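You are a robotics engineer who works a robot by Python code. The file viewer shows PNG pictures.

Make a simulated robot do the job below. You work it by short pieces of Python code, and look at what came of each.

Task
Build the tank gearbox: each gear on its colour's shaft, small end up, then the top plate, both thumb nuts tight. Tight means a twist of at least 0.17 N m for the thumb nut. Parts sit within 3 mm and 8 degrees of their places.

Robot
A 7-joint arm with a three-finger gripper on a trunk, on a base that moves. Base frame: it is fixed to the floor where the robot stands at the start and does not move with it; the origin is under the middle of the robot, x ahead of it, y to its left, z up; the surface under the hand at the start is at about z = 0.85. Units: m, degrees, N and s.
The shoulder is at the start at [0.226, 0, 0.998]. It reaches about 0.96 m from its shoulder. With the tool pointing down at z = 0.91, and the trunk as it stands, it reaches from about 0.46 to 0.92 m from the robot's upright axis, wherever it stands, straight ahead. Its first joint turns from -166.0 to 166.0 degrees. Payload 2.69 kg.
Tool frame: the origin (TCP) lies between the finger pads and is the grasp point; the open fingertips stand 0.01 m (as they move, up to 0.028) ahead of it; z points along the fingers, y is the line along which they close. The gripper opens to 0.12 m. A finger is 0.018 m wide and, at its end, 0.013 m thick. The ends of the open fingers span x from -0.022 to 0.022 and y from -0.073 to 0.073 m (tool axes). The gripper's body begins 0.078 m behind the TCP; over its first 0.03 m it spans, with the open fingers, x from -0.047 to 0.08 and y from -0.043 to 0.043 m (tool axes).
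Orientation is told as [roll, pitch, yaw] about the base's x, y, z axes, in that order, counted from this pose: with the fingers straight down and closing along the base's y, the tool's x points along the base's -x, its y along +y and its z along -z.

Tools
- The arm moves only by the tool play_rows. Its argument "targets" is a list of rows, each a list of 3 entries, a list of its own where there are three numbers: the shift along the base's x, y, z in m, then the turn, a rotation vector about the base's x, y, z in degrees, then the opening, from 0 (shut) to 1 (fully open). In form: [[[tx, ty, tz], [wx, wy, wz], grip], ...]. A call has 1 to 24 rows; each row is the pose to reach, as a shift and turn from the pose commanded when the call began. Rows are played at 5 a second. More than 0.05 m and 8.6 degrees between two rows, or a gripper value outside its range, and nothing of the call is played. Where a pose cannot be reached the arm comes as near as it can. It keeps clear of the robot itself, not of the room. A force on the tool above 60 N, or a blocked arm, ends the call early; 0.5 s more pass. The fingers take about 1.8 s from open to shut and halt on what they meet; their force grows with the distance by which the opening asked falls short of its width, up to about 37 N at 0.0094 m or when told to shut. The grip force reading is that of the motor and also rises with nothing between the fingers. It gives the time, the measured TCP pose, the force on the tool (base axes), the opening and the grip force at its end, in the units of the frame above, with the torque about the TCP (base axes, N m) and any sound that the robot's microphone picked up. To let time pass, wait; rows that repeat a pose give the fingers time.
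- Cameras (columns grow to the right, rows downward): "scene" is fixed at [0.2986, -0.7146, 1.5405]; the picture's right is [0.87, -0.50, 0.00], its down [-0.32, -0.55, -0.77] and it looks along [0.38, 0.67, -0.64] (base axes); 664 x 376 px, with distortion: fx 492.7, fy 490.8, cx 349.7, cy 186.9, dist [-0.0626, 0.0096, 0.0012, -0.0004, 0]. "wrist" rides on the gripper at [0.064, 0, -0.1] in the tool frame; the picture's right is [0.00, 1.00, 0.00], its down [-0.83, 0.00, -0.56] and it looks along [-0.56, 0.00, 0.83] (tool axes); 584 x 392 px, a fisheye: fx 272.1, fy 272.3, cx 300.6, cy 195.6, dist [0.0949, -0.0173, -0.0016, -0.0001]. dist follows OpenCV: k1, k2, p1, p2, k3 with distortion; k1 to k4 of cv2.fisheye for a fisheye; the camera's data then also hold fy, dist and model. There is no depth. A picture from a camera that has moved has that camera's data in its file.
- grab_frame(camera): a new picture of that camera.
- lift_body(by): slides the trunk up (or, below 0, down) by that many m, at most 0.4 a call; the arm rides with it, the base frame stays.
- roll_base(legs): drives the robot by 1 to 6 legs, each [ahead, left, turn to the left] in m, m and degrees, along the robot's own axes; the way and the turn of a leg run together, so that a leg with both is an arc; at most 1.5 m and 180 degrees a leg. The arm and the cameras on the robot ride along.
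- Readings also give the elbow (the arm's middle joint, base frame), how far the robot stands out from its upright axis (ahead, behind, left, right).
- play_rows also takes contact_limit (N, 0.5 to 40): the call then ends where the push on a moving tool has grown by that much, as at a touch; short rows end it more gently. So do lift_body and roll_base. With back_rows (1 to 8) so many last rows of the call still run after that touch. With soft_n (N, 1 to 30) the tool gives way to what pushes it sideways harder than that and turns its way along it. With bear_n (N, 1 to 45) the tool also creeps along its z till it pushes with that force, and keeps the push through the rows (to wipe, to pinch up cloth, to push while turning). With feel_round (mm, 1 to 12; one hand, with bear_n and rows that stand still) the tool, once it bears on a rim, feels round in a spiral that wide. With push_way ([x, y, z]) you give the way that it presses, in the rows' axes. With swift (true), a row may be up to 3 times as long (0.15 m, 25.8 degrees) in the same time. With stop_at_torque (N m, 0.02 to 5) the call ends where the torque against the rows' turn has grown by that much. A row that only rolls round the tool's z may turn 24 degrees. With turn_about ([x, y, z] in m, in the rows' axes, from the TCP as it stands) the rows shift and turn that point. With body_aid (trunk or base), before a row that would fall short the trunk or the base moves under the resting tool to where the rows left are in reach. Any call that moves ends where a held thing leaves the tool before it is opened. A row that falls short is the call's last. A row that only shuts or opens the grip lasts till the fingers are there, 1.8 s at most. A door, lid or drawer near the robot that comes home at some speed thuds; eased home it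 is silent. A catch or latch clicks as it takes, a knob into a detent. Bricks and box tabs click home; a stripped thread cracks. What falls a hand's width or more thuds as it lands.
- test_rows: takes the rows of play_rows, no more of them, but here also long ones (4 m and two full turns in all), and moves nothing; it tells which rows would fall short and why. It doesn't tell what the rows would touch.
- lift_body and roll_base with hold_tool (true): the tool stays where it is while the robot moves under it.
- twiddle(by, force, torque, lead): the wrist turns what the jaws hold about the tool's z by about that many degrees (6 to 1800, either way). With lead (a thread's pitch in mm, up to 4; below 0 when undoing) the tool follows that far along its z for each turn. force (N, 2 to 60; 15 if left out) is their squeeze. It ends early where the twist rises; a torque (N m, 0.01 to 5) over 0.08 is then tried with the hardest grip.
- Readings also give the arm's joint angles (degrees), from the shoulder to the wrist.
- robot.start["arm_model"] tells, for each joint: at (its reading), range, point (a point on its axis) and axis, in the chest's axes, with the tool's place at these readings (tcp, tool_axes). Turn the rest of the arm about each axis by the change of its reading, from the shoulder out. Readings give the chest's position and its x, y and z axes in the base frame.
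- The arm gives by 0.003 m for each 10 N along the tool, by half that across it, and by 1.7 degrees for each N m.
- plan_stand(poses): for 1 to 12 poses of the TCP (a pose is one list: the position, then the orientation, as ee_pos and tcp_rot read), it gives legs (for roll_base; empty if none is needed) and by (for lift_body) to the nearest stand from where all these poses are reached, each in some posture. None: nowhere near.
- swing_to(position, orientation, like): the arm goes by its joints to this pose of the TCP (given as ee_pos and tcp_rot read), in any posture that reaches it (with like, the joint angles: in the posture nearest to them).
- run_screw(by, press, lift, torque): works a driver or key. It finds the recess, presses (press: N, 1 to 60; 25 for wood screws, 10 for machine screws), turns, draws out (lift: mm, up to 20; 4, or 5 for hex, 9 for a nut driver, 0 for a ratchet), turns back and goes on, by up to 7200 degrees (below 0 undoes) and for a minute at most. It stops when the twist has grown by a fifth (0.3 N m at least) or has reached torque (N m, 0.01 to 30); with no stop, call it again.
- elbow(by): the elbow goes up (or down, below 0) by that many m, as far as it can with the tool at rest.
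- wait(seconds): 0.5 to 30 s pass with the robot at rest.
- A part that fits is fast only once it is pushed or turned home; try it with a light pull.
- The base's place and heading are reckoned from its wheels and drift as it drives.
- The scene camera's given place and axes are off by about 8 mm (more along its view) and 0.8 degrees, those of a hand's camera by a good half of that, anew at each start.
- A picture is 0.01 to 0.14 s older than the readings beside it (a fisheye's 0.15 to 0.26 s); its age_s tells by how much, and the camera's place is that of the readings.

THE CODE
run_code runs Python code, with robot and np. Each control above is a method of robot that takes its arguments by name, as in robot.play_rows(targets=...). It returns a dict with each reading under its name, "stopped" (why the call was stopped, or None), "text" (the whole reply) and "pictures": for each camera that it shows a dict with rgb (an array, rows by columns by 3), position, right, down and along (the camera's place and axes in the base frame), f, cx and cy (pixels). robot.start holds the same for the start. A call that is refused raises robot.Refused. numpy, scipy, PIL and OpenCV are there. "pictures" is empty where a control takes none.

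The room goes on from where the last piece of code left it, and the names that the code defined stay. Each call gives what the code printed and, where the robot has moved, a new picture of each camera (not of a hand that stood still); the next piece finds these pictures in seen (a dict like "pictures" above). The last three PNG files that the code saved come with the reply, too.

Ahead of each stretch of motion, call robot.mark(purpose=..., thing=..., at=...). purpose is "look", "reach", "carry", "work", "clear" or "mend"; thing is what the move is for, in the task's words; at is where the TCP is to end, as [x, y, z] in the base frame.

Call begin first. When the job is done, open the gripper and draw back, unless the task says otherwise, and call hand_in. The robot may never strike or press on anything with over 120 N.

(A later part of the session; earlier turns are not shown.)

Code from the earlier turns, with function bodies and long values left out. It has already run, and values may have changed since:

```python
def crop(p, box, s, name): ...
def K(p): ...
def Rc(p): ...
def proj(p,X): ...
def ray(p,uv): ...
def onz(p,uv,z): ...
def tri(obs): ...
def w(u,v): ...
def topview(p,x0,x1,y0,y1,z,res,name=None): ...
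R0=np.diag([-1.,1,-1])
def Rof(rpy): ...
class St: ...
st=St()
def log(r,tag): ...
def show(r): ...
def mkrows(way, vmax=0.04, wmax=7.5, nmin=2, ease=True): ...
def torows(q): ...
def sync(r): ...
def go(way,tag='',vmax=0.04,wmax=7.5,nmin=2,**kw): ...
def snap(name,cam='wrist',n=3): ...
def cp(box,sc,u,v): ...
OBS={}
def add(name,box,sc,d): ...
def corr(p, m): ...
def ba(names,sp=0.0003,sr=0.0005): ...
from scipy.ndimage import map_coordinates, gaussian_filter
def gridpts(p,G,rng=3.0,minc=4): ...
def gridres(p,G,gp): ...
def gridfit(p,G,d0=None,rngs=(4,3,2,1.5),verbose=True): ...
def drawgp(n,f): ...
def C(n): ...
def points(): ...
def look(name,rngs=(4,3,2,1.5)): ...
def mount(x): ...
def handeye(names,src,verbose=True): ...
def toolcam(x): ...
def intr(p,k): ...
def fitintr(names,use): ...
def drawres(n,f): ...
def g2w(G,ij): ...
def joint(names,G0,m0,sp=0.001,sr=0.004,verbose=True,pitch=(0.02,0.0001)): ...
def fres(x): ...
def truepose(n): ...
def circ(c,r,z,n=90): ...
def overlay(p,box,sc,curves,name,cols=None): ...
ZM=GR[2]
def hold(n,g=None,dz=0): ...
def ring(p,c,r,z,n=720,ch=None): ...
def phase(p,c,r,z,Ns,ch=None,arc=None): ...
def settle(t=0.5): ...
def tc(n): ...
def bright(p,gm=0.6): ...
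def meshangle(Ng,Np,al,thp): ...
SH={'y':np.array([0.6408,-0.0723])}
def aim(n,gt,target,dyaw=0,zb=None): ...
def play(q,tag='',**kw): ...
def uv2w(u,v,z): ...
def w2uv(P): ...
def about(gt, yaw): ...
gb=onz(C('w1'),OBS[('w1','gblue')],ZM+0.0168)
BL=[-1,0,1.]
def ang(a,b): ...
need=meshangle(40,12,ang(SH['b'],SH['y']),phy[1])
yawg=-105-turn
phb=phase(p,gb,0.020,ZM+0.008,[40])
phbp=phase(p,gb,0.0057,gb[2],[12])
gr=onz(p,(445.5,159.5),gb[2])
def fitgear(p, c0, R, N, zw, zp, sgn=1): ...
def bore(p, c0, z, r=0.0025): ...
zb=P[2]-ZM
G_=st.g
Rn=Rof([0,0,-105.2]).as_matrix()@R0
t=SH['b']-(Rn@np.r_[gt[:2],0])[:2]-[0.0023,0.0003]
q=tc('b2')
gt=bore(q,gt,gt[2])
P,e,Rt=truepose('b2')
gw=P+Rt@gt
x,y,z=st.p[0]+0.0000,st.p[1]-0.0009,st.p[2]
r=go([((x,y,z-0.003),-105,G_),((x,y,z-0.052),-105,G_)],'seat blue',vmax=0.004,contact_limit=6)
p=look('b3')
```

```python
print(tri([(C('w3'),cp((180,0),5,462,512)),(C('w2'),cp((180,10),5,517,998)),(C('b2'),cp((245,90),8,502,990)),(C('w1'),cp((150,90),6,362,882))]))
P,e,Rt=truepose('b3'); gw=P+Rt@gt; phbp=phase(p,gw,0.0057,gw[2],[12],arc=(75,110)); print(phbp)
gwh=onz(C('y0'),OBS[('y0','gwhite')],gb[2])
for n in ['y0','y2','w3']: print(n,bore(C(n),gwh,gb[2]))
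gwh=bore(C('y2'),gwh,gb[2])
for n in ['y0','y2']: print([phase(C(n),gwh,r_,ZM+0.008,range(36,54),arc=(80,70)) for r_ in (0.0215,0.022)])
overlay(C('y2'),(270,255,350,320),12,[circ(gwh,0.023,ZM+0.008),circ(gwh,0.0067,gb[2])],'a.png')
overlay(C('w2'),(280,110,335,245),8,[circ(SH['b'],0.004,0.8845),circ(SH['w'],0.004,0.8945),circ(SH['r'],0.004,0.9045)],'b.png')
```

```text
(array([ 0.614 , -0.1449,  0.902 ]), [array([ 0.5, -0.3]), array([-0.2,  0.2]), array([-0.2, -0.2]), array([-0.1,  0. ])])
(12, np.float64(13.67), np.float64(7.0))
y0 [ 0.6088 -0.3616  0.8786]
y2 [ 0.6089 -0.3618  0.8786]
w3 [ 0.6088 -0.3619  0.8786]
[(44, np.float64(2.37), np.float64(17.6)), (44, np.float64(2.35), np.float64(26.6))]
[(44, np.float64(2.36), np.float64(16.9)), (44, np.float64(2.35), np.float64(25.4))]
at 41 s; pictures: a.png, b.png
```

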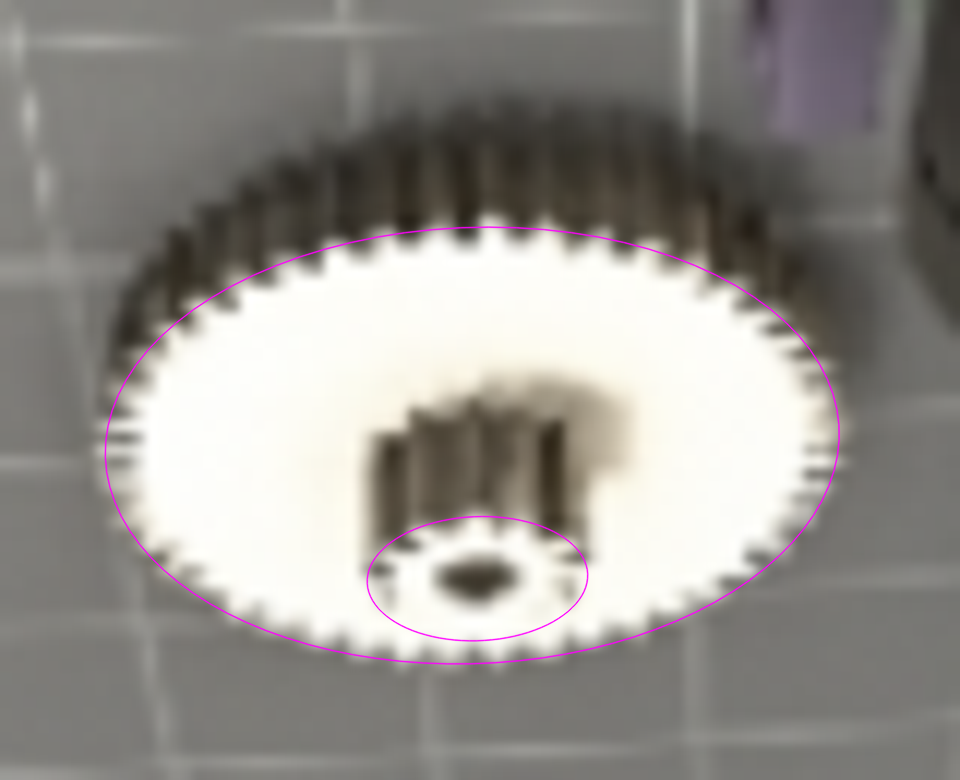

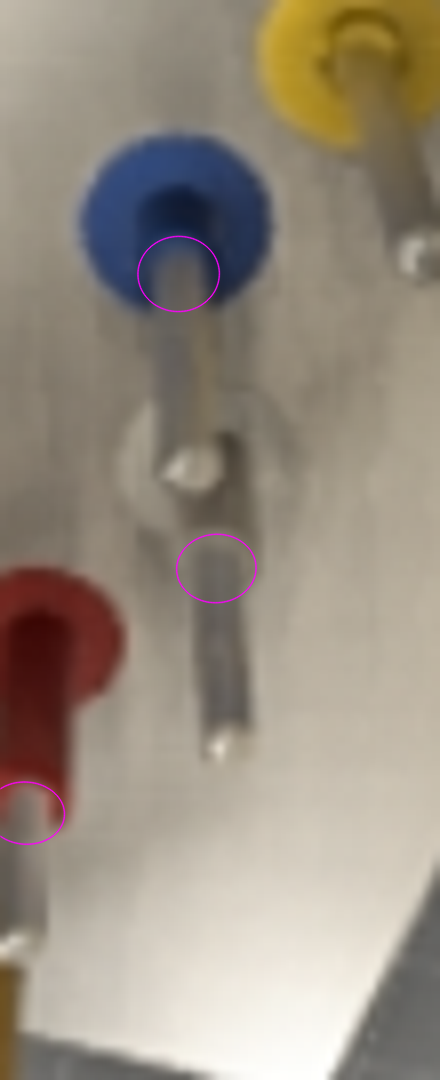

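```python
need=meshangle(44,12,ang(SH['w'],SH['b']),13.7); pt=360/44; turn=(need-2.36+pt/2)%pt-pt/2; yawp=-102.2; yawg=yawp-turn; print(need,turn,yawg)
robot.mark(purpose="clear",thing="blue gear",at=[float(st.p[0]),float(st.p[1]),0.972])
x,y,z=st.p
r=play(hold(1,0.385),'release blue')
r=go([((x,y,z+0.02),-105,0.40),((x,y-0.002,0.972),-105,0.45)],'lift',vmax=0.022)
p=look('b4')
overlay(bright(p,0.8),(255,65,355,185),9,[circ(SH['b'],0.021,0.8916),circ(SH['b'],0.0067,0.9004),circ(SH['b'],0.0023,0.925),circ(SH['y'],0.0067,0.891)],'a.png')
phbp=phase(p,SH['b'],0.0057,0.9004,[12],arc=(75,110)); print(phbp)
```

```text
1.3497026121096987 -1.0102973878903012 -101.1897026121097
log 28 release blue
{'t': 41.1, 'ee_pos': [0.6208, -0.0932, 0.9113], 'tcp_rot': [0.1, 0.0, -105.0], 'contact_force': [0.6, 0.3, 0.9], 'moment': [-0.02, 0.02, 0.03], 'finger_gap': 0.0461, 'grip_force': 0.1, 'joint angles': [75.0, 104.3, -74.9, 117.8, -70.4, 96.1, -29.2], 'stopped': None}
log 29 lift
{'t': 42.7, 'ee_pos': [0.6212, -0.0957, 0.9718], 'tcp_rot': [0.1, 0.0, -105.1], 'contact_force': [-0.3, -0.6, 0.7], 'moment': [-0.03, -0.01, 0.01], 'finger_gap': 0.0538, 'grip_force': 0.1, 'joint angles': [74.7, 108.3, -68.9, 112.9, -64.7, 100.9, -30.8], 'stopped': None}
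b4 tcp [ 0.6212 -0.0957  0.9718] [   0.1    0.  -105.1] mount [ 0.065   0.0008 -0.1008] [ 0.0059  1.     -0.0043 -0.8326  0.0025 -0.5538 -0.5538  0.0068  0.8326]
n 908 rms 0.15 d [-1.9223 -0.308   1.4525  0.0397  7.9267  6.0305]
(12, np.float64(-13.5), np.float64(4.2))
at 43 s; pictures: scene, wrist, a.png
```

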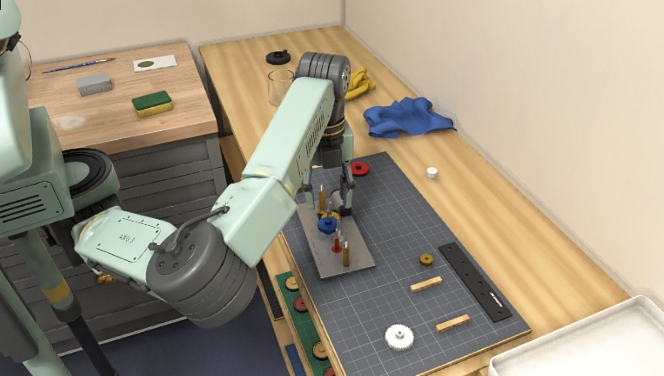

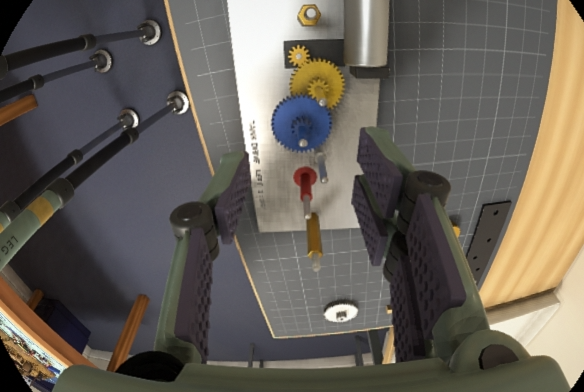

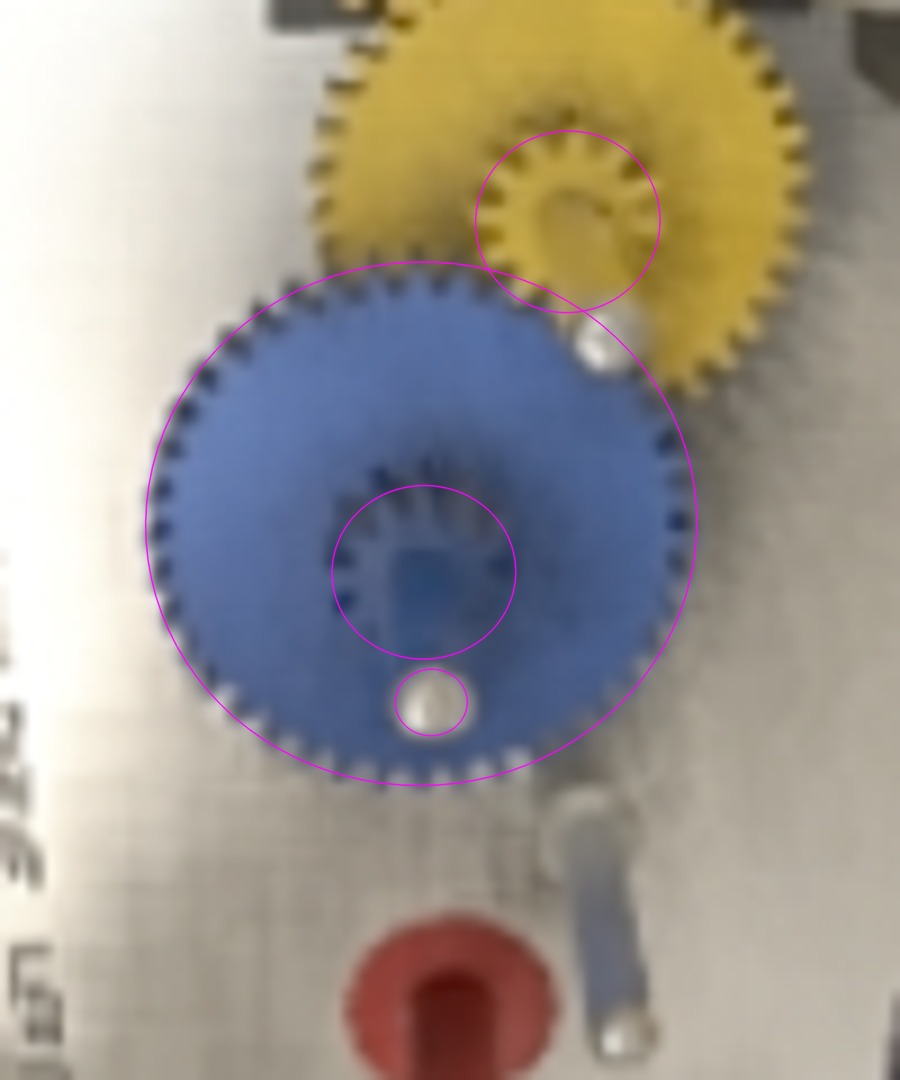

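```python
pw=phase(p,SH['b'],0.020,0.8916,[40],arc=(170,60)); print(pw, 'pinion from wheel',13.7+((pw[1]-4.8+4.5)%9-4.5))
need=meshangle(44,12,ang(SH['w'],SH['b']),16.2); turn=(need-2.36+pt/2)%pt-pt/2; yawg=yawp-turn; print(need,turn,yawg)
robot.mark(purpose="reach",thing="white gear",at=[0.6072,-0.3618,0.889])
r=go([((0.614,-0.22,0.972),-103,0.48),((0.608,-0.335,0.945),yawg,0.48),((0.6072,-0.3618,0.912),yawg,0.48)],'over white',vmax=0.035); settle()
p=look('h0'); P,e,Rt=truepose('h0'); print(P,e,(P-st.p)*1000)
gwh=bore(p,gwh,gb[2]); print(gwh,phase(p,gwh,0.022,ZM+0.008,[44]),phase(p,gwh,0.0057,gb[2],[12]))
overlay(p,(245,100,365,200),9,[circ(gwh,0.023,ZM+0.008),circ(gwh,0.0067,gb[2]),circ(gwh,0.0025,gb[2])],'a.png')
crop(p,(440,0,584,230),5,'b.png')
```

```text
(40, np.float64(-2.81), np.float64(10.1)) pinion from wheel 15.09
0.6678844302915117 -1.6921155697084882 -100.50788443029151
log 30 over white
{'t': 45.3, 'ee_pos': [0.6077, -0.3623, 0.9129], 'tcp_rot': [-0.2, 0.3, -100.5], 'contact_force': [-0.4, -0.4, 0.7], 'moment': [0.04, -0.01, -0.01], 'finger_gap': 0.0573, 'grip_force': 0.1, 'joint angles': [91.5, 102.8, -80.1, 92.8, -76.3, 99.0, -76.0], 'stopped': None}
mean force [0.16, -0.01, 0.24] [0.6078, -0.3619, 0.9132] 0.0573 0.2
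h0 tcp [ 0.6078 -0.3619  0.9132] [  -0.1    0.2 -100.5] mount [ 0.0645 -0.0006 -0.0995] [ 0.0067  1.     -0.0017 -0.8316  0.0046 -0.5553 -0.5553  0.0052  0.8316]
n 426 rms 0.209 d [-1.5575  0.2845  1.5077  1.6069  7.1011  6.6033]
[ 0.6082 -0.3627  0.9167] [  -0.0977    0.2932 -100.6051] [ 0.9671 -0.8518  4.6629]
[ 0.609  -0.3617  0.8786] (44, np.float64(2.29), np.float64(36.5)) (12, np.float64(-8.9), np.float64(22.9))
at 46 s; pictures: scene, wrist, a.png, b.png
```

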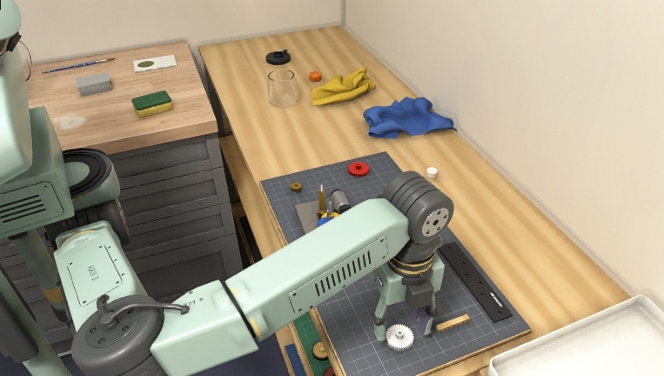

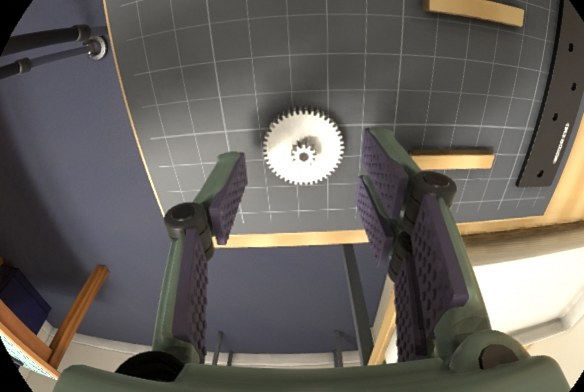

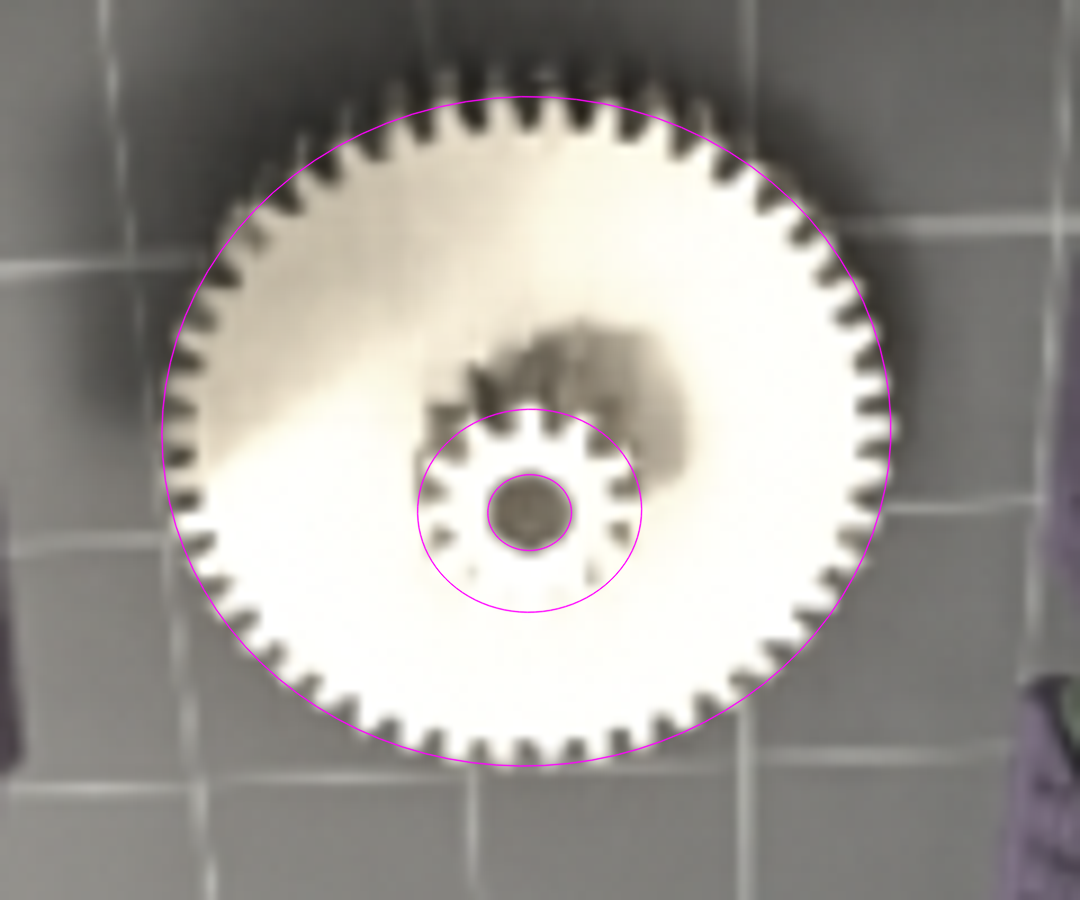

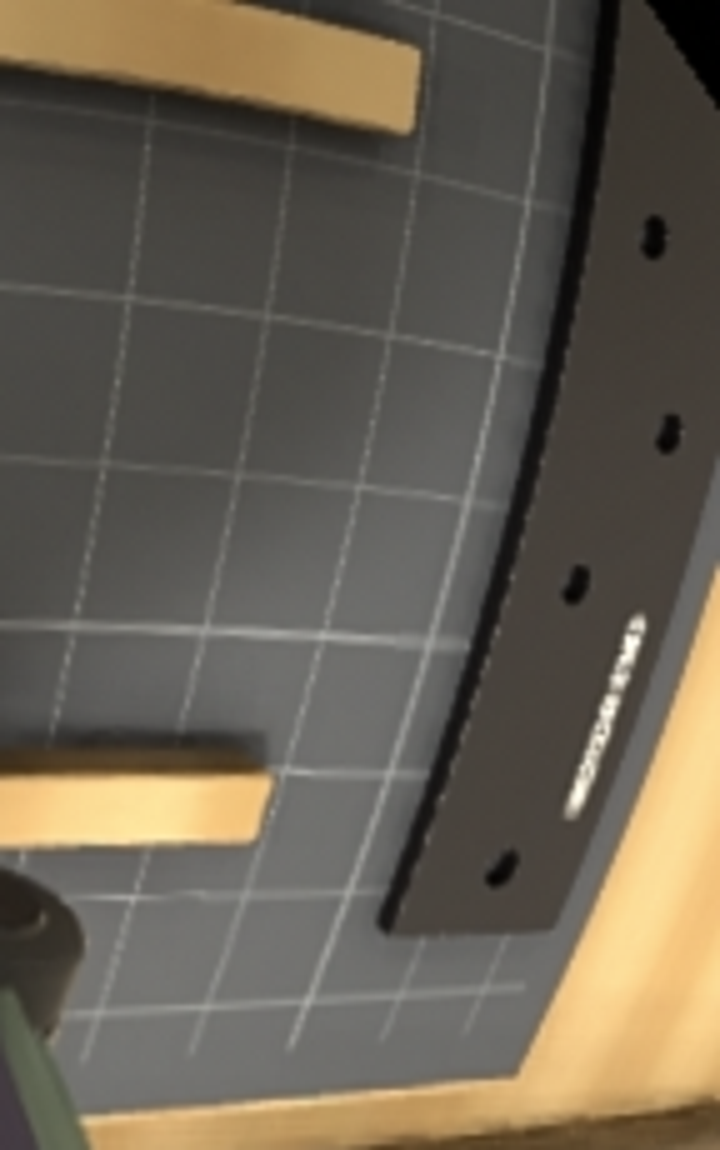

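```python
t=st.p+np.r_[gwh[:2]-P[:2]-[0.0004,0],0.8924-P[2]]
r=go([((t[0],t[1],t[2]+0.014),yawg,0.48),(t,yawg,0.445)],'down white',vmax=0.006,contact_limit=4)
assert not r['stopped']
r=play(hold(3,0.315),'grip white')
p=look('h1'); P,e,Rt=truepose('h1'); print(P,e,(P-st.p)*1000)
gw=bore(p,gwh,gb[2]); gt=Rt.T@(gw-P); zb=P[2]-ZM; ph=phase(p,gw,0.022,ZM+0.008,[44]); print(gt,zb,ph)
overlay(p,(245,120,365,220),9,[circ(gw,0.023,ZM+0.008),circ(gw,0.0067,gb[2]),circ(gw,0.0025,gb[2])],'b.png')
assert 0.040<r['finger_gap']<0.045 and r['grip_force']>8
robot.mark(purpose="carry",thing="white gear",at=[0.629,-0.120,0.92])
G_=st.g; yawp=yawg+((need-ph[1]+pt/2)%pt-pt/2); print(yawp)
Rn=Rof([0,0,yawp-0.2]).as_matrix()@R0; t=SH['w']-(Rn@np.r_[gt[:2],0])[:2]-[0.0021,-0.0004]
r=go([((0.609,-0.35,0.93),yawg,G_),((0.617,-0.25,0.976),yawp,G_),((0.626,-0.155,0.976),yawp,G_),((t[0],t[1],0.9585),yawp,G_)],'carry white',vmax=0.03); settle()
p=look('h2'); q=tc('h2'); gt=bore(q,gt,gt[2]); print(gt)
d,zz=aim('h2',gt,SH['w'],0,zb); P,e,Rt=truepose('h2'); gw=P+Rt@gt
print('phase',phase(p,gw,0.022,gw[2]-0.0088,[44],arc=(80,60)),phase(p,gw,0.0057,gw[2],[12]),'need',need,'blue pinion',phase(p,SH['b'],0.0057,0.9004,[12]),phase(p,SH['b'],0.020,0.8916,[40],arc=(150,50)))
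overlay(p,(245,70,365,220),7,[circ(gw,0.023,gw[2]-0.0088),circ(gw,0.0025,gw[2]),circ(SH['b'],0.0067,0.9004),circ(SH['b'],0.0023,0.925)],'a.png')
```

```text
log 32 down white
{'t': 47.5, 'ee_pos': [0.6084, -0.3602, 0.8876], 'tcp_rot': [-0.2, 0.2, -100.6], 'contact_force': [-0.2, 1.3, -0.3], 'moment': [-0.01, -0.01, -0.03], 'finger_gap': 0.0535, 'grip_force': 0.0, 'joint angles': [91.7, 101.0, -81.9, 94.4, -78.1, 97.1, -75.3], 'stopped': None}
log 33 grip white
{'t': 48.7, 'ee_pos': [0.6081, -0.361, 0.888], 'tcp_rot': [-0.1, 0.2, -100.6], 'contact_force': [0.2, 0.9, 1.4], 'moment': [-0.01, -0.06, 0.0], 'finger_gap': 0.0425, 'grip_force': 13.6, 'joint angles': [91.7, 101.0, -81.9, 94.5, -78.1, 97.0, -75.2], 'stopped': None}
h1 tcp [ 0.6081 -0.361   0.888 ] [  -0.1    0.2 -100.6] mount [ 0.0652 -0.002  -0.1003] [ 0.0091  1.     -0.0026 -0.8311  0.0061 -0.5561 -0.556   0.0072  0.8311]
n 406 rms 0.221 d [0.0591 0.3492 2.1471 1.4634 6.2513 8.3338]
[ 0.6088 -0.3616  0.8918] [  -0.0324    0.2337 -100.6802] [ 1.1859 -0.782   4.0994]
[-0.0001  0.0006  0.0132] 0.02998809249858614 (44, np.float64(2.45), np.float64(30.7))
-102.29
log 34 carry white
{'t': 51.8, 'ee_pos': [0.6295, -0.1184, 0.96], 'tcp_rot': [0.2, 0.0, -102.5], 'contact_force': [-0.2, -0.2, -0.2], 'moment': [-0.01, 0.01, -0.01], 'finger_gap': 0.0425, 'grip_force': 13.5, 'joint angles': [77.9, 112.7, -74.4, 111.6, -63.2, 95.1, -39.5], 'stopped': None}
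mean force [0.09, -0.2, 0.15] [0.6294, -0.1184, 0.9598] 0.0425 13.5
h2 tcp [ 0.6294 -0.1184  0.9598] [   0.2   -0.1 -102.5] mount [ 0.0642 -0.0008 -0.0991] [ 0.0055  1.      0.0016 -0.8317  0.0054 -0.5552 -0.5552  0.0017  0.8317]
n 954 rms 0.159 d [-0.5808 -0.1113  1.4811  0.615   9.0506  6.4727]
[-0.0002  0.0006  0.0132]
true [ 0.6303 -0.1193  0.9628] [   0.1019   -0.0591 -102.6106] bottom [ 0.6309 -0.1197  0.9328] off mm [ 0.2339 -0.0642]
phase (44, np.float64(0.4), np.float64(22.0)) (12, np.float64(-10.6), np.float64(17.5)) need 0.6678844302915117 blue pinion (12, np.float64(-11.97), np.float64(3.1)) (40, np.float64(-2.54), np.float64(13.8))
at 52 s; pictures: scene, wrist, b.png, a.png
```

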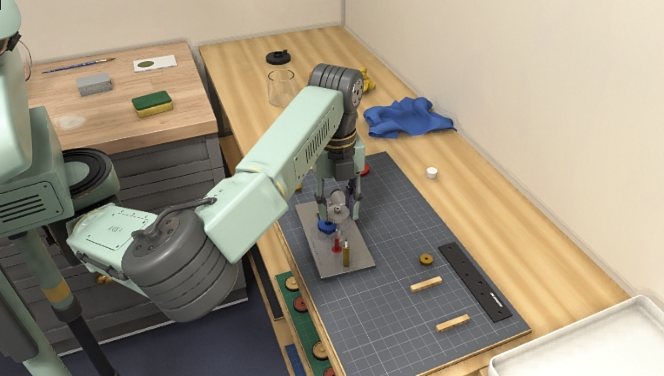

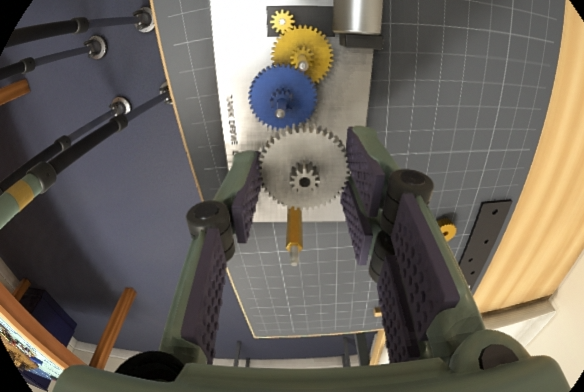

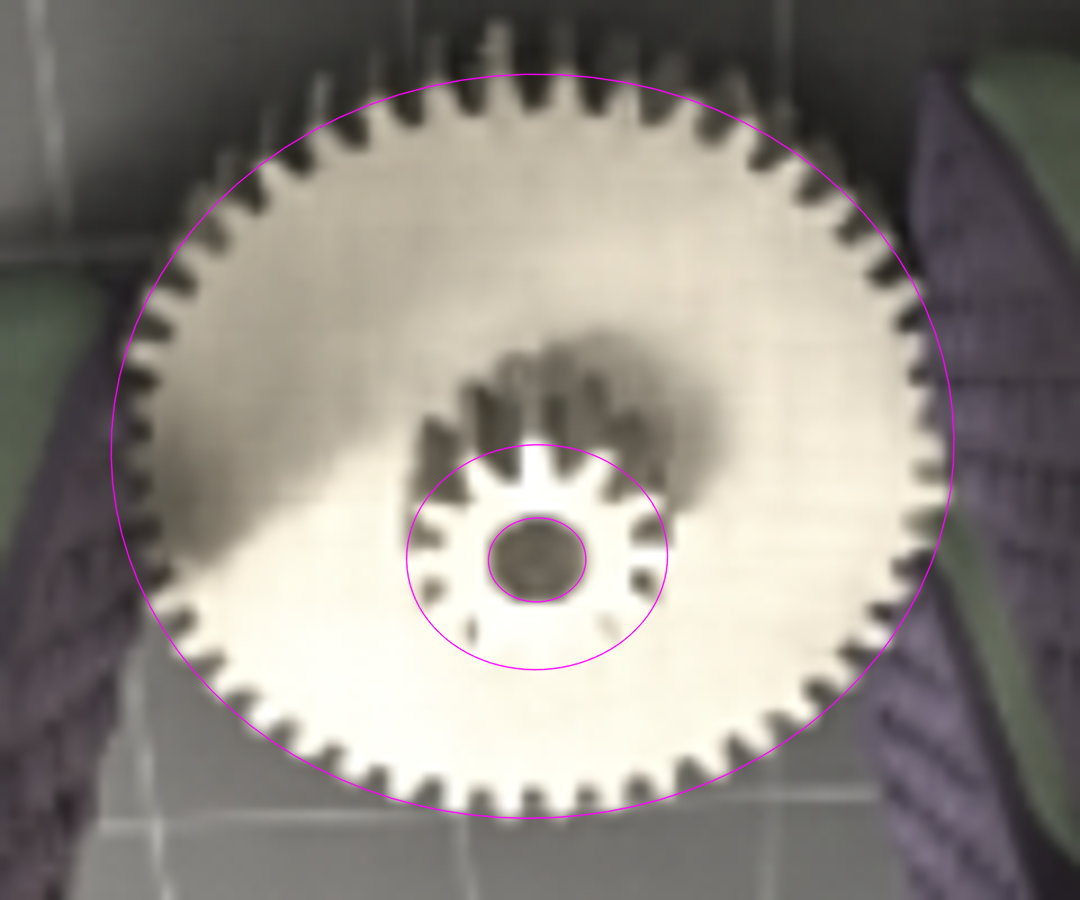

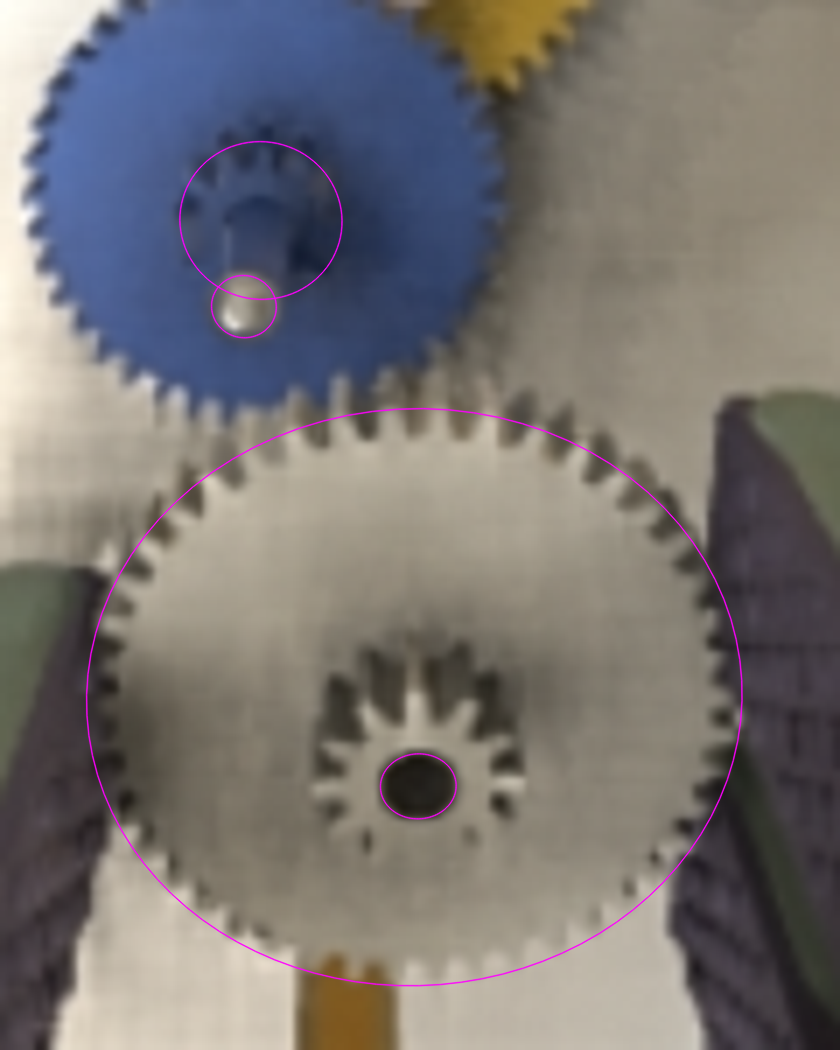

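```python
x,y,z=st.p[0]+0.0001,st.p[1]-0.0002,st.p[2]
r=go([((x,y,z-0.003),yawp+0.2,G_),((x,y,z-0.0435),yawp+0.2,G_)],'seat white',vmax=0.004,contact_limit=6); settle()
p=look('h3'); d,zz=aim('h3',gt,SH['w'],0,zb); P,e,Rt=truepose('h3'); gw=P+Rt@gt
overlay(bright(p,0.8),(245,90,365,240),7,[circ(gw,0.023,gw[2]-0.0088),circ(gw,0.0067,gw[2])],'a.png')
```

```text
log 36 seat white
{'t': 55.4, 'ee_pos': [0.6296, -0.12, 0.9196], 'tcp_rot': [0.1, -0.1, -101.9], 'contact_force': [0.0, 0.4, 0.2], 'moment': [0.03, 0.01, 0.02], 'finger_gap': 0.0425, 'grip_force': 13.7, 'joint angles': [77.9, 110.1, -78.0, 114.6, -66.9, 91.9, -38.9], 'stopped': "stopped in row 13: the force on the tool changed by as much as was asked; the commanded pose now lies on the row's line, as far along as the tool got"}
mean force [-0.09, 0.57, -0.14] [0.6296, -0.1201, 0.9196] 0.0425 13.4
h3 tcp [ 0.6296 -0.1201  0.9196] [   0.     0.  -101.9] mount [ 0.0648 -0.0013 -0.1   ] [ 0.0069  1.     -0.0003 -0.8312  0.0055 -0.5559 -0.5559  0.0041  0.8312]
n 906 rms 0.156 d [-0.2919 -0.7299  0.8277 -0.4479  8.5703  9.5098]
true [ 0.6308 -0.1198  0.9238] [   0.0862   -0.065  -102.0902] bottom [ 0.6314 -0.1201  0.8938] off mm [-0.2737  0.3396]
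at 56 s; pictures: scene, wrist, a.png
```

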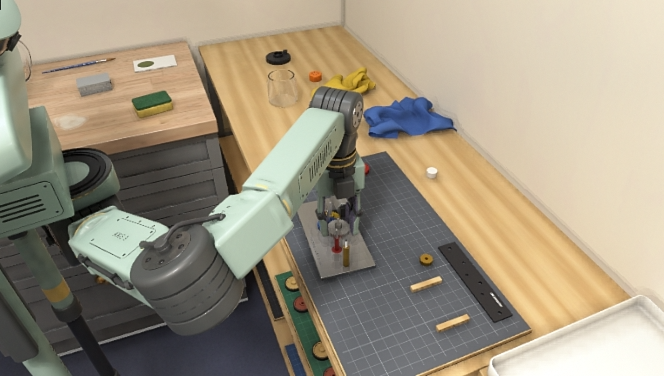

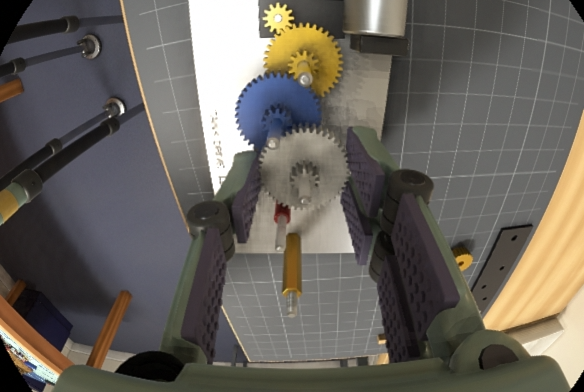

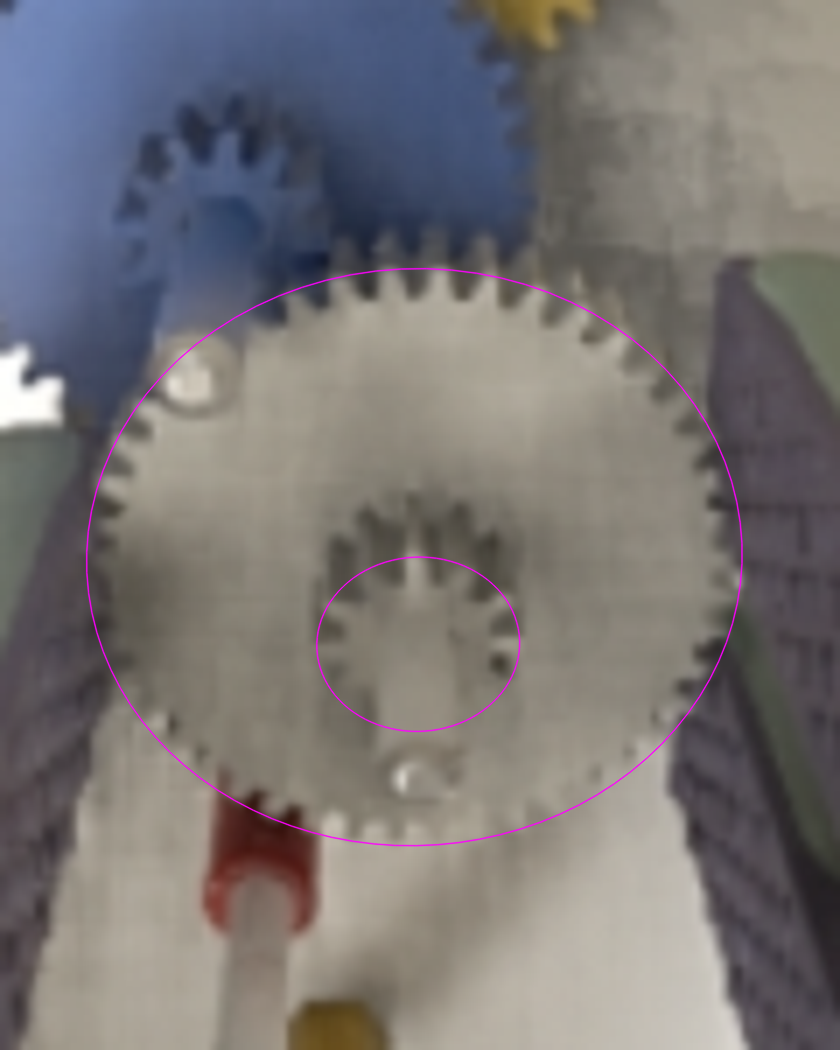

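```python
robot.mark(purpose="clear",thing="white gear",at=[float(st.p[0]),float(st.p[1]),0.972])
x,y,z=st.p; yw=st.e[2]
r=play(hold(1,0.42),'release white')
r=go([((x,y,z+0.02),yw,0.44),((x+0.002,y+0.004,0.972),yw,0.5)],'lift',vmax=0.022)
p=look('h4')
overlay(bright(p,0.8),(255,65,355,185),9,[circ(SH['w'],0.023,0.901),circ(SH['w'],0.0067,0.9098),circ(SH['w'],0.0023,0.925),circ(SH['r'],0.0023,0.925),circ(SH['b'],0.0067,0.9004)],'a.png')
print(phase(p,SH['w'],0.0057,0.9098,[12],arc=(75,110)),phase(p,SH['w'],0.022,0.901,[44],arc=(60,70)))
gr=np.array([0.7855,0.0598,gb[2]])
for n in ['b0','b1']: print([phase(C(n),gr,r_,ZM+0.008,range(40,56),[1,0,0],arc=(100,90)) for r_ in (0.0225,0.023,0.0235,0.024)])
```

```text
log 38 release white
{'t': 56.5, 'ee_pos': [0.6296, -0.1205, 0.9197], 'tcp_rot': [0.0, 0.1, -101.9], 'contact_force': [0.4, -0.9, 0.3], 'moment': [0.01, -0.02, -0.01], 'finger_gap': 0.0506, 'grip_force': 0.0, 'joint angles': [78.0, 110.0, -78.0, 114.5, -66.9, 92.0, -39.0], 'stopped': None}
log 39 lift
{'t': 58.1, 'ee_pos': [0.6312, -0.1165, 0.9729], 'tcp_rot': [0.0, 0.1, -101.9], 'contact_force': [0.1, 0.1, 0.2], 'moment': [0.01, -0.01, 0.0], 'finger_gap': 0.0624, 'grip_force': 0.0, 'joint angles': [77.1, 113.4, -73.1, 110.0, -62.1, 96.5, -40.0], 'stopped': None}
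h4 tcp [ 0.6312 -0.1165  0.9729] [   0.     0.1 -101.9] mount [ 0.0655  0.0005 -0.1005] [ 0.0038  1.     -0.0017 -0.8309  0.0022 -0.5564 -0.5563  0.0035  0.8309]
n 979 rms 0.181 d [-1.8137 -0.8032  1.1375  1.9186  8.5583  4.9506]
(12, np.float64(-11.1), np.float64(10.0)) (44, np.float64(0.23), np.float64(23.9))
[(48, np.float64(-2.32), np.float64(1.2)), (48, np.float64(-2.25), np.float64(5.9)), (48, np.float64(-2.22), np.float64(12.4)), (48, np.float64(-2.25), np.float64(15.9))]
[(48, np.float64(-2.25), np.float64(1.2)), (48, np.float64(-2.31), np.float64(7.2)), (48, np.float64(-2.24), np.float64(15.5)), (48, np.float64(-2.22), np.float64(19.4))]
at 58 s; pictures: scene, wrist, a.png
```

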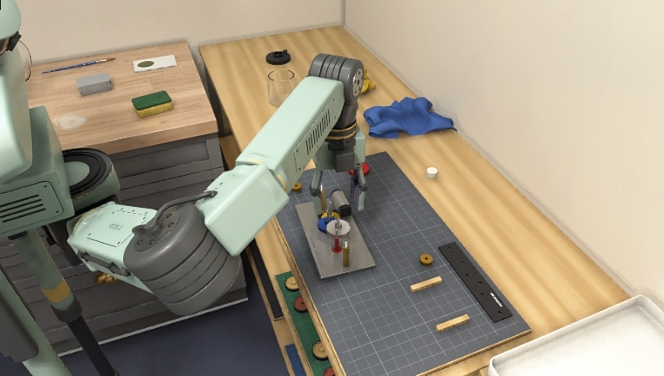

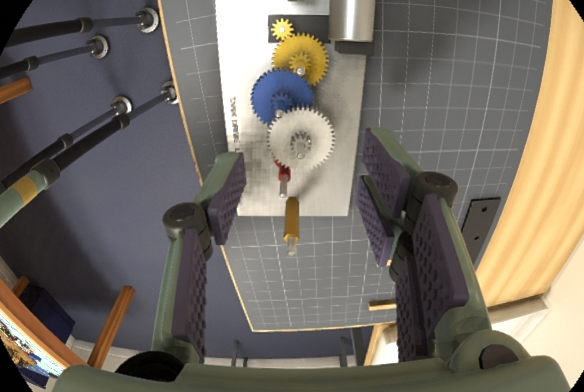

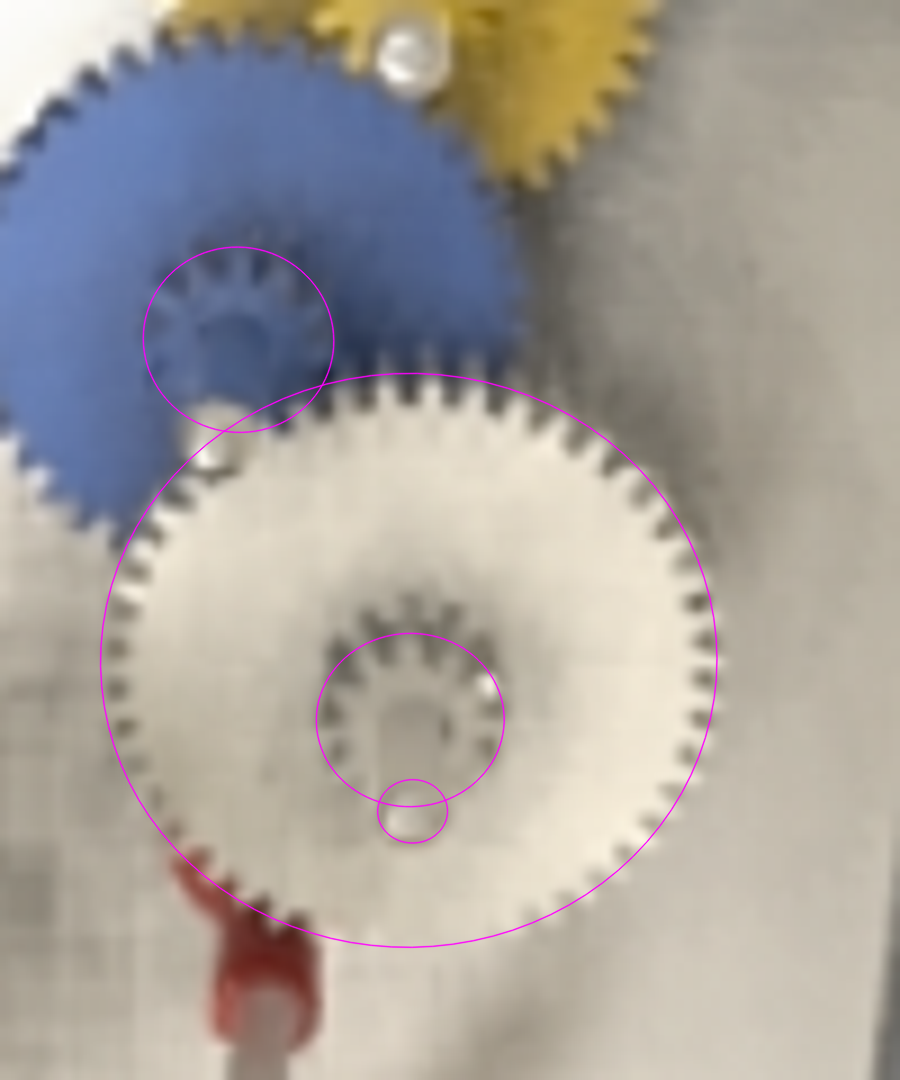

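```python
need=meshangle(48,12,ang(SH['r'],SH['w']),-11.0); pt=7.5; turn=(need+2.24+pt/2)%pt-pt/2; yawp=-102.2; yawg=yawp-turn; print(need,turn,yawg)
robot.mark(purpose="reach",thing="red gear",at=[0.7825,0.059,0.889])
r=go([((0.71,-0.03,0.972),(yawg+yw)/2,0.52),((0.772,0.047,0.942),yawg,0.52),((0.7822,0.0588,0.912),yawg,0.52)],'over red',vmax=0.035); settle()
p=look('r0'); P,e,Rt=truepose('r0'); print(P,e,(P-st.p)*1000)
gr=bore(p,gr,gb[2]); print(gr,phase(p,gr,0.024,ZM+0.008,[48],[1,0,0]))
overlay(p,(245,100,365,200),9,[circ(gr,0.025,ZM+0.008),circ(gr,0.0067,gb[2]),circ(gr,0.0025,gb[2])],'a.png')
```

```text
1.0348401010594586 3.2748401010594588 -105.47484010105946
log 40 over red
{'t': 60.6, 'ee_pos': [0.7839, 0.0581, 0.9138], 'tcp_rot': [-0.2, -0.1, -105.6], 'contact_force': [0.0, -0.3, 0.0], 'moment': [-0.02, -0.01, 0.02], 'finger_gap': 0.062, 'grip_force': 0.1, 'joint angles': [38.0, 109.3, -88.9, 84.2, -70.7, 93.0, -27.5], 'stopped': None}
mean force [0.05, -0.06, -0.06] [0.7838, 0.0578, 0.9139] 0.062 0.1
r0 tcp [0.7838 0.0578 0.9139] [  -0.1   -0.1 -105.6] mount [ 0.065  -0.0003 -0.0989] [ 0.0058  1.      0.0012 -0.8324  0.0055 -0.5542 -0.5542  0.0022  0.8324]
n 936 rms 0.173 d [ 0.4362 -0.7904  0.5745  0.8181  8.6104  7.6349]
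[0.7866 0.0583 0.9169] [  -0.1578    0.0226 -105.7612] [ 4.4379 -0.4812  4.9442]
[0.7855 0.06   0.8786] (48, np.float64(-2.33), np.float64(15.1))
at 61 s; pictures: scene, wrist, a.png
```

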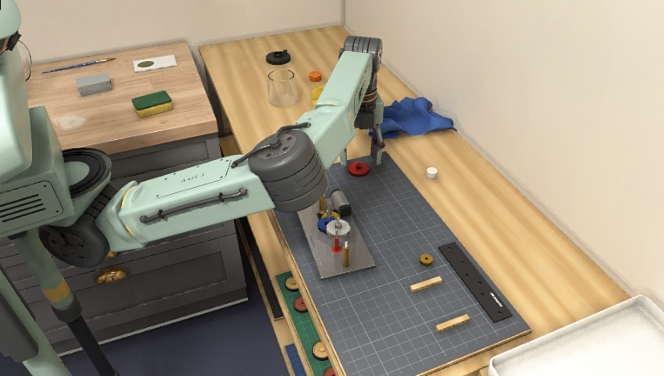

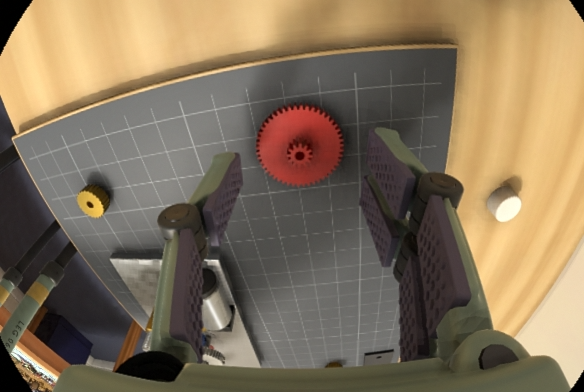

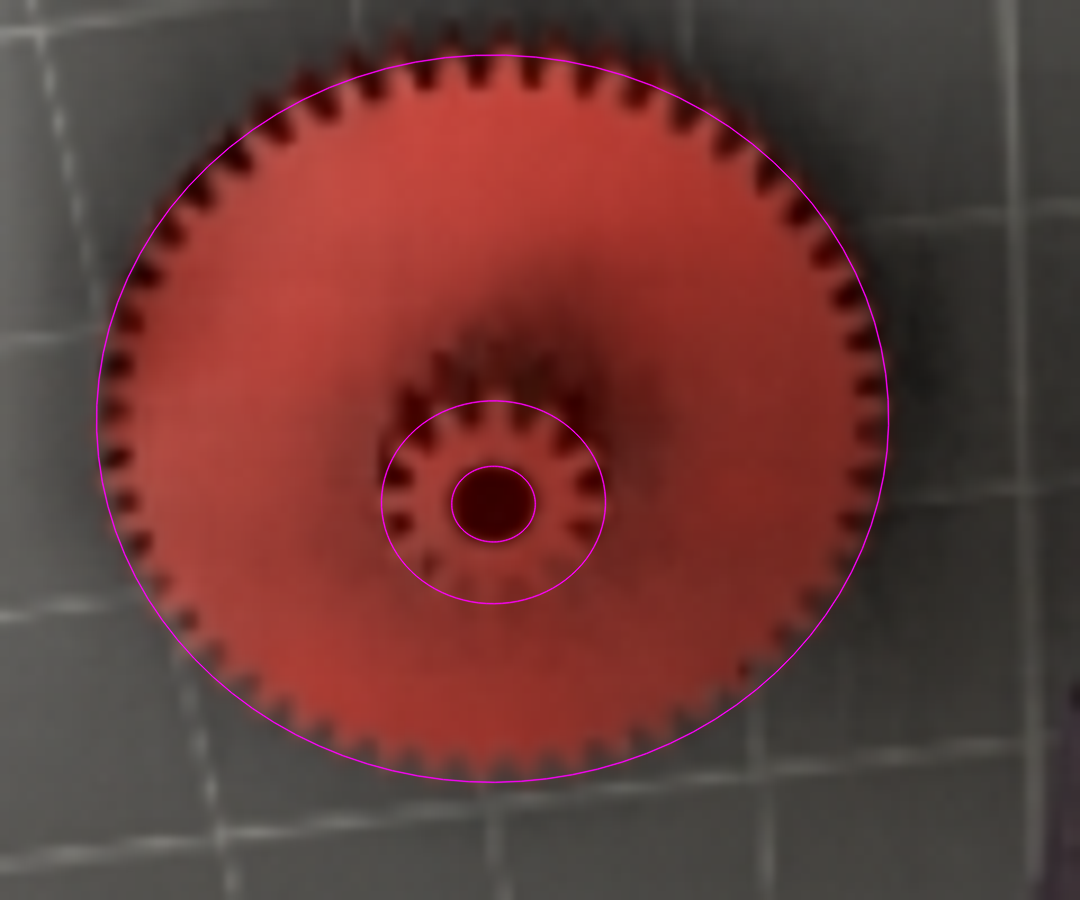

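```python
t=st.p+np.r_[gr[:2]-P[:2]-[0.0003,0],0.8922-P[2]]
r=go([((t[0],t[1],t[2]+0.014),yawg,0.51),(t,yawg,0.48)],'down red',vmax=0.006,contact_limit=4)
assert not r['stopped']
r=play(hold(3,0.35),'grip red')
p=look('r1'); P,e,Rt=truepose('r1'); print(P,e,(P-st.p)*1000)
gw=bore(p,gr,gb[2]); gt=Rt.T@(gw-P); zb=P[2]-ZM; ph=phase(p,gw,0.024,ZM+0.008,[48],[1,0,0]); print(gt,zb,ph)
overlay(p,(245,120,365,220),9,[circ(gw,0.025,ZM+0.008),circ(gw,0.0067,gb[2]),circ(gw,0.0025,gb[2])],'b.png')
assert 0.044<r['finger_gap']<0.049 and r['grip_force']>8
robot.mark(purpose="carry",thing="red gear",at=[0.611,-0.145,0.929])
G_=st.g; yawp=yawg+((need-ph[1]+pt/2)%pt-pt/2); print(yawp)
Rn=Rof([0,0,yawp-0.2]).as_matrix()@R0; t=SH['r']-(Rn@np.r_[gt[:2],0])[:2]-[0.0021,0.0007]
r=go([((0.772,0.048,0.93),yawg,G_),((0.71,-0.035,0.974),yawp,G_),((0.635,-0.122,0.972),yawp,G_),((t[0],t[1],0.9585),yawp,G_)],'carry red',vmax=0.03); settle()
p=look('r2'); q=tc('r2'); gt=bore(q,gt,gt[2]); print(gt)
d,zz=aim('r2',gt,SH['r'],0,zb); P,e,Rt=truepose('r2'); gw=P+Rt@gt
print('phase',phase(p,gw,0.024,gw[2]-0.0088,[48],[1,-1,0],arc=(80,60)),'need',need,'white pinion',phase(p,SH['w'],0.0057,0.9098,[12],arc=(75,110)))
overlay(p,(245,70,365,220),7,[circ(gw,0.025,gw[2]-0.0088),circ(gw,0.0025,gw[2]),circ(SH['w'],0.0067,0.9098),circ(SH['w'],0.0023,0.925)],'a.png')
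```

```text
log 42 down red
{'t': 63.0, 'ee_pos': [0.7821, 0.0609, 0.8886], 'tcp_rot': [-0.1, 0.0, -105.6], 'contact_force': [-0.7, 0.3, -0.3], 'moment': [0.01, -0.01, -0.01], 'finger_gap': 0.0581, 'grip_force': 0.1, 'joint angles': [38.3, 107.6, -90.3, 86.4, -72.3, 90.8, -26.1], 'stopped': None}
log 43 grip red
{'t': 64.1, 'ee_pos': [0.7821, 0.0609, 0.8886], 'tcp_rot': [-0.1, 0.0, -105.6], 'contact_force': [0.3, 0.0, 0.6], 'moment': [0.03, 0.0, 0.02], 'finger_gap': 0.0461, 'grip_force': 12.3, 'joint angles': [38.3, 107.6, -90.4, 86.4, -72.3, 90.8, -26.1], 'stopped': None}
r1 tcp [0.7821 0.0609 0.8886] [  -0.1    0.  -105.6] mount [ 0.0644 -0.0014 -0.0999] [ 0.0038  1.     -0.0007 -0.8311  0.0028 -0.5562 -0.5561  0.0028  0.8311]
n 711 rms 0.168 d [ 0.8899 -1.6314  1.1662  0.5266  7.9273  5.7394]
[0.7841 0.0612 0.8918] [  -0.1407   -0.0279 -105.8034] [3.3967 0.6816 4.5865]
[-0.0006  0.0007  0.0132] 0.029993963334102203 (48, np.float64(-2.41), np.float64(12.4))
-102.03
log 44 carry red
{'t': 67.2, 'ee_pos': [0.6102, -0.1443, 0.9584], 'tcp_rot': [0.1, 0.0, -102.2], 'contact_force': [-0.2, -0.5, -0.8], 'moment': [-0.01, -0.01, -0.01], 'finger_gap': 0.0461, 'grip_force': 12.3, 'joint angles': [81.7, 108.3, -71.1, 113.4, -65.5, 98.9, -41.1], 'stopped': None}
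mean force [0.06, -0.45, -0.07] [0.6106, -0.1443, 0.9584] 0.0461 12.0
r2 tcp [ 0.6106 -0.1443  0.9584] [   0.1    0.  -102.2] mount [ 0.0648 -0.0002 -0.1009] [ 0.0044  1.     -0.0017 -0.8321  0.0028 -0.5546 -0.5546  0.0039  0.8321]
n 919 rms 0.158 d [-0.7838 -0.7065  1.9622  0.7393  8.1964  5.1314]
[-0.0006  0.0006  0.0132]
true [ 0.6122 -0.1445  0.9624] [   0.1055    0.0895 -102.3314] bottom [ 0.6127 -0.1452  0.9324] off mm [1.3083 0.4013]
phase (48, np.float64(0.8), np.float64(7.8)) need 1.0348401010594586 white pinion (12, np.float64(-12.93), np.float64(15.8))
at 68 s; pictures: scene, wrist, b.png, a.png
```

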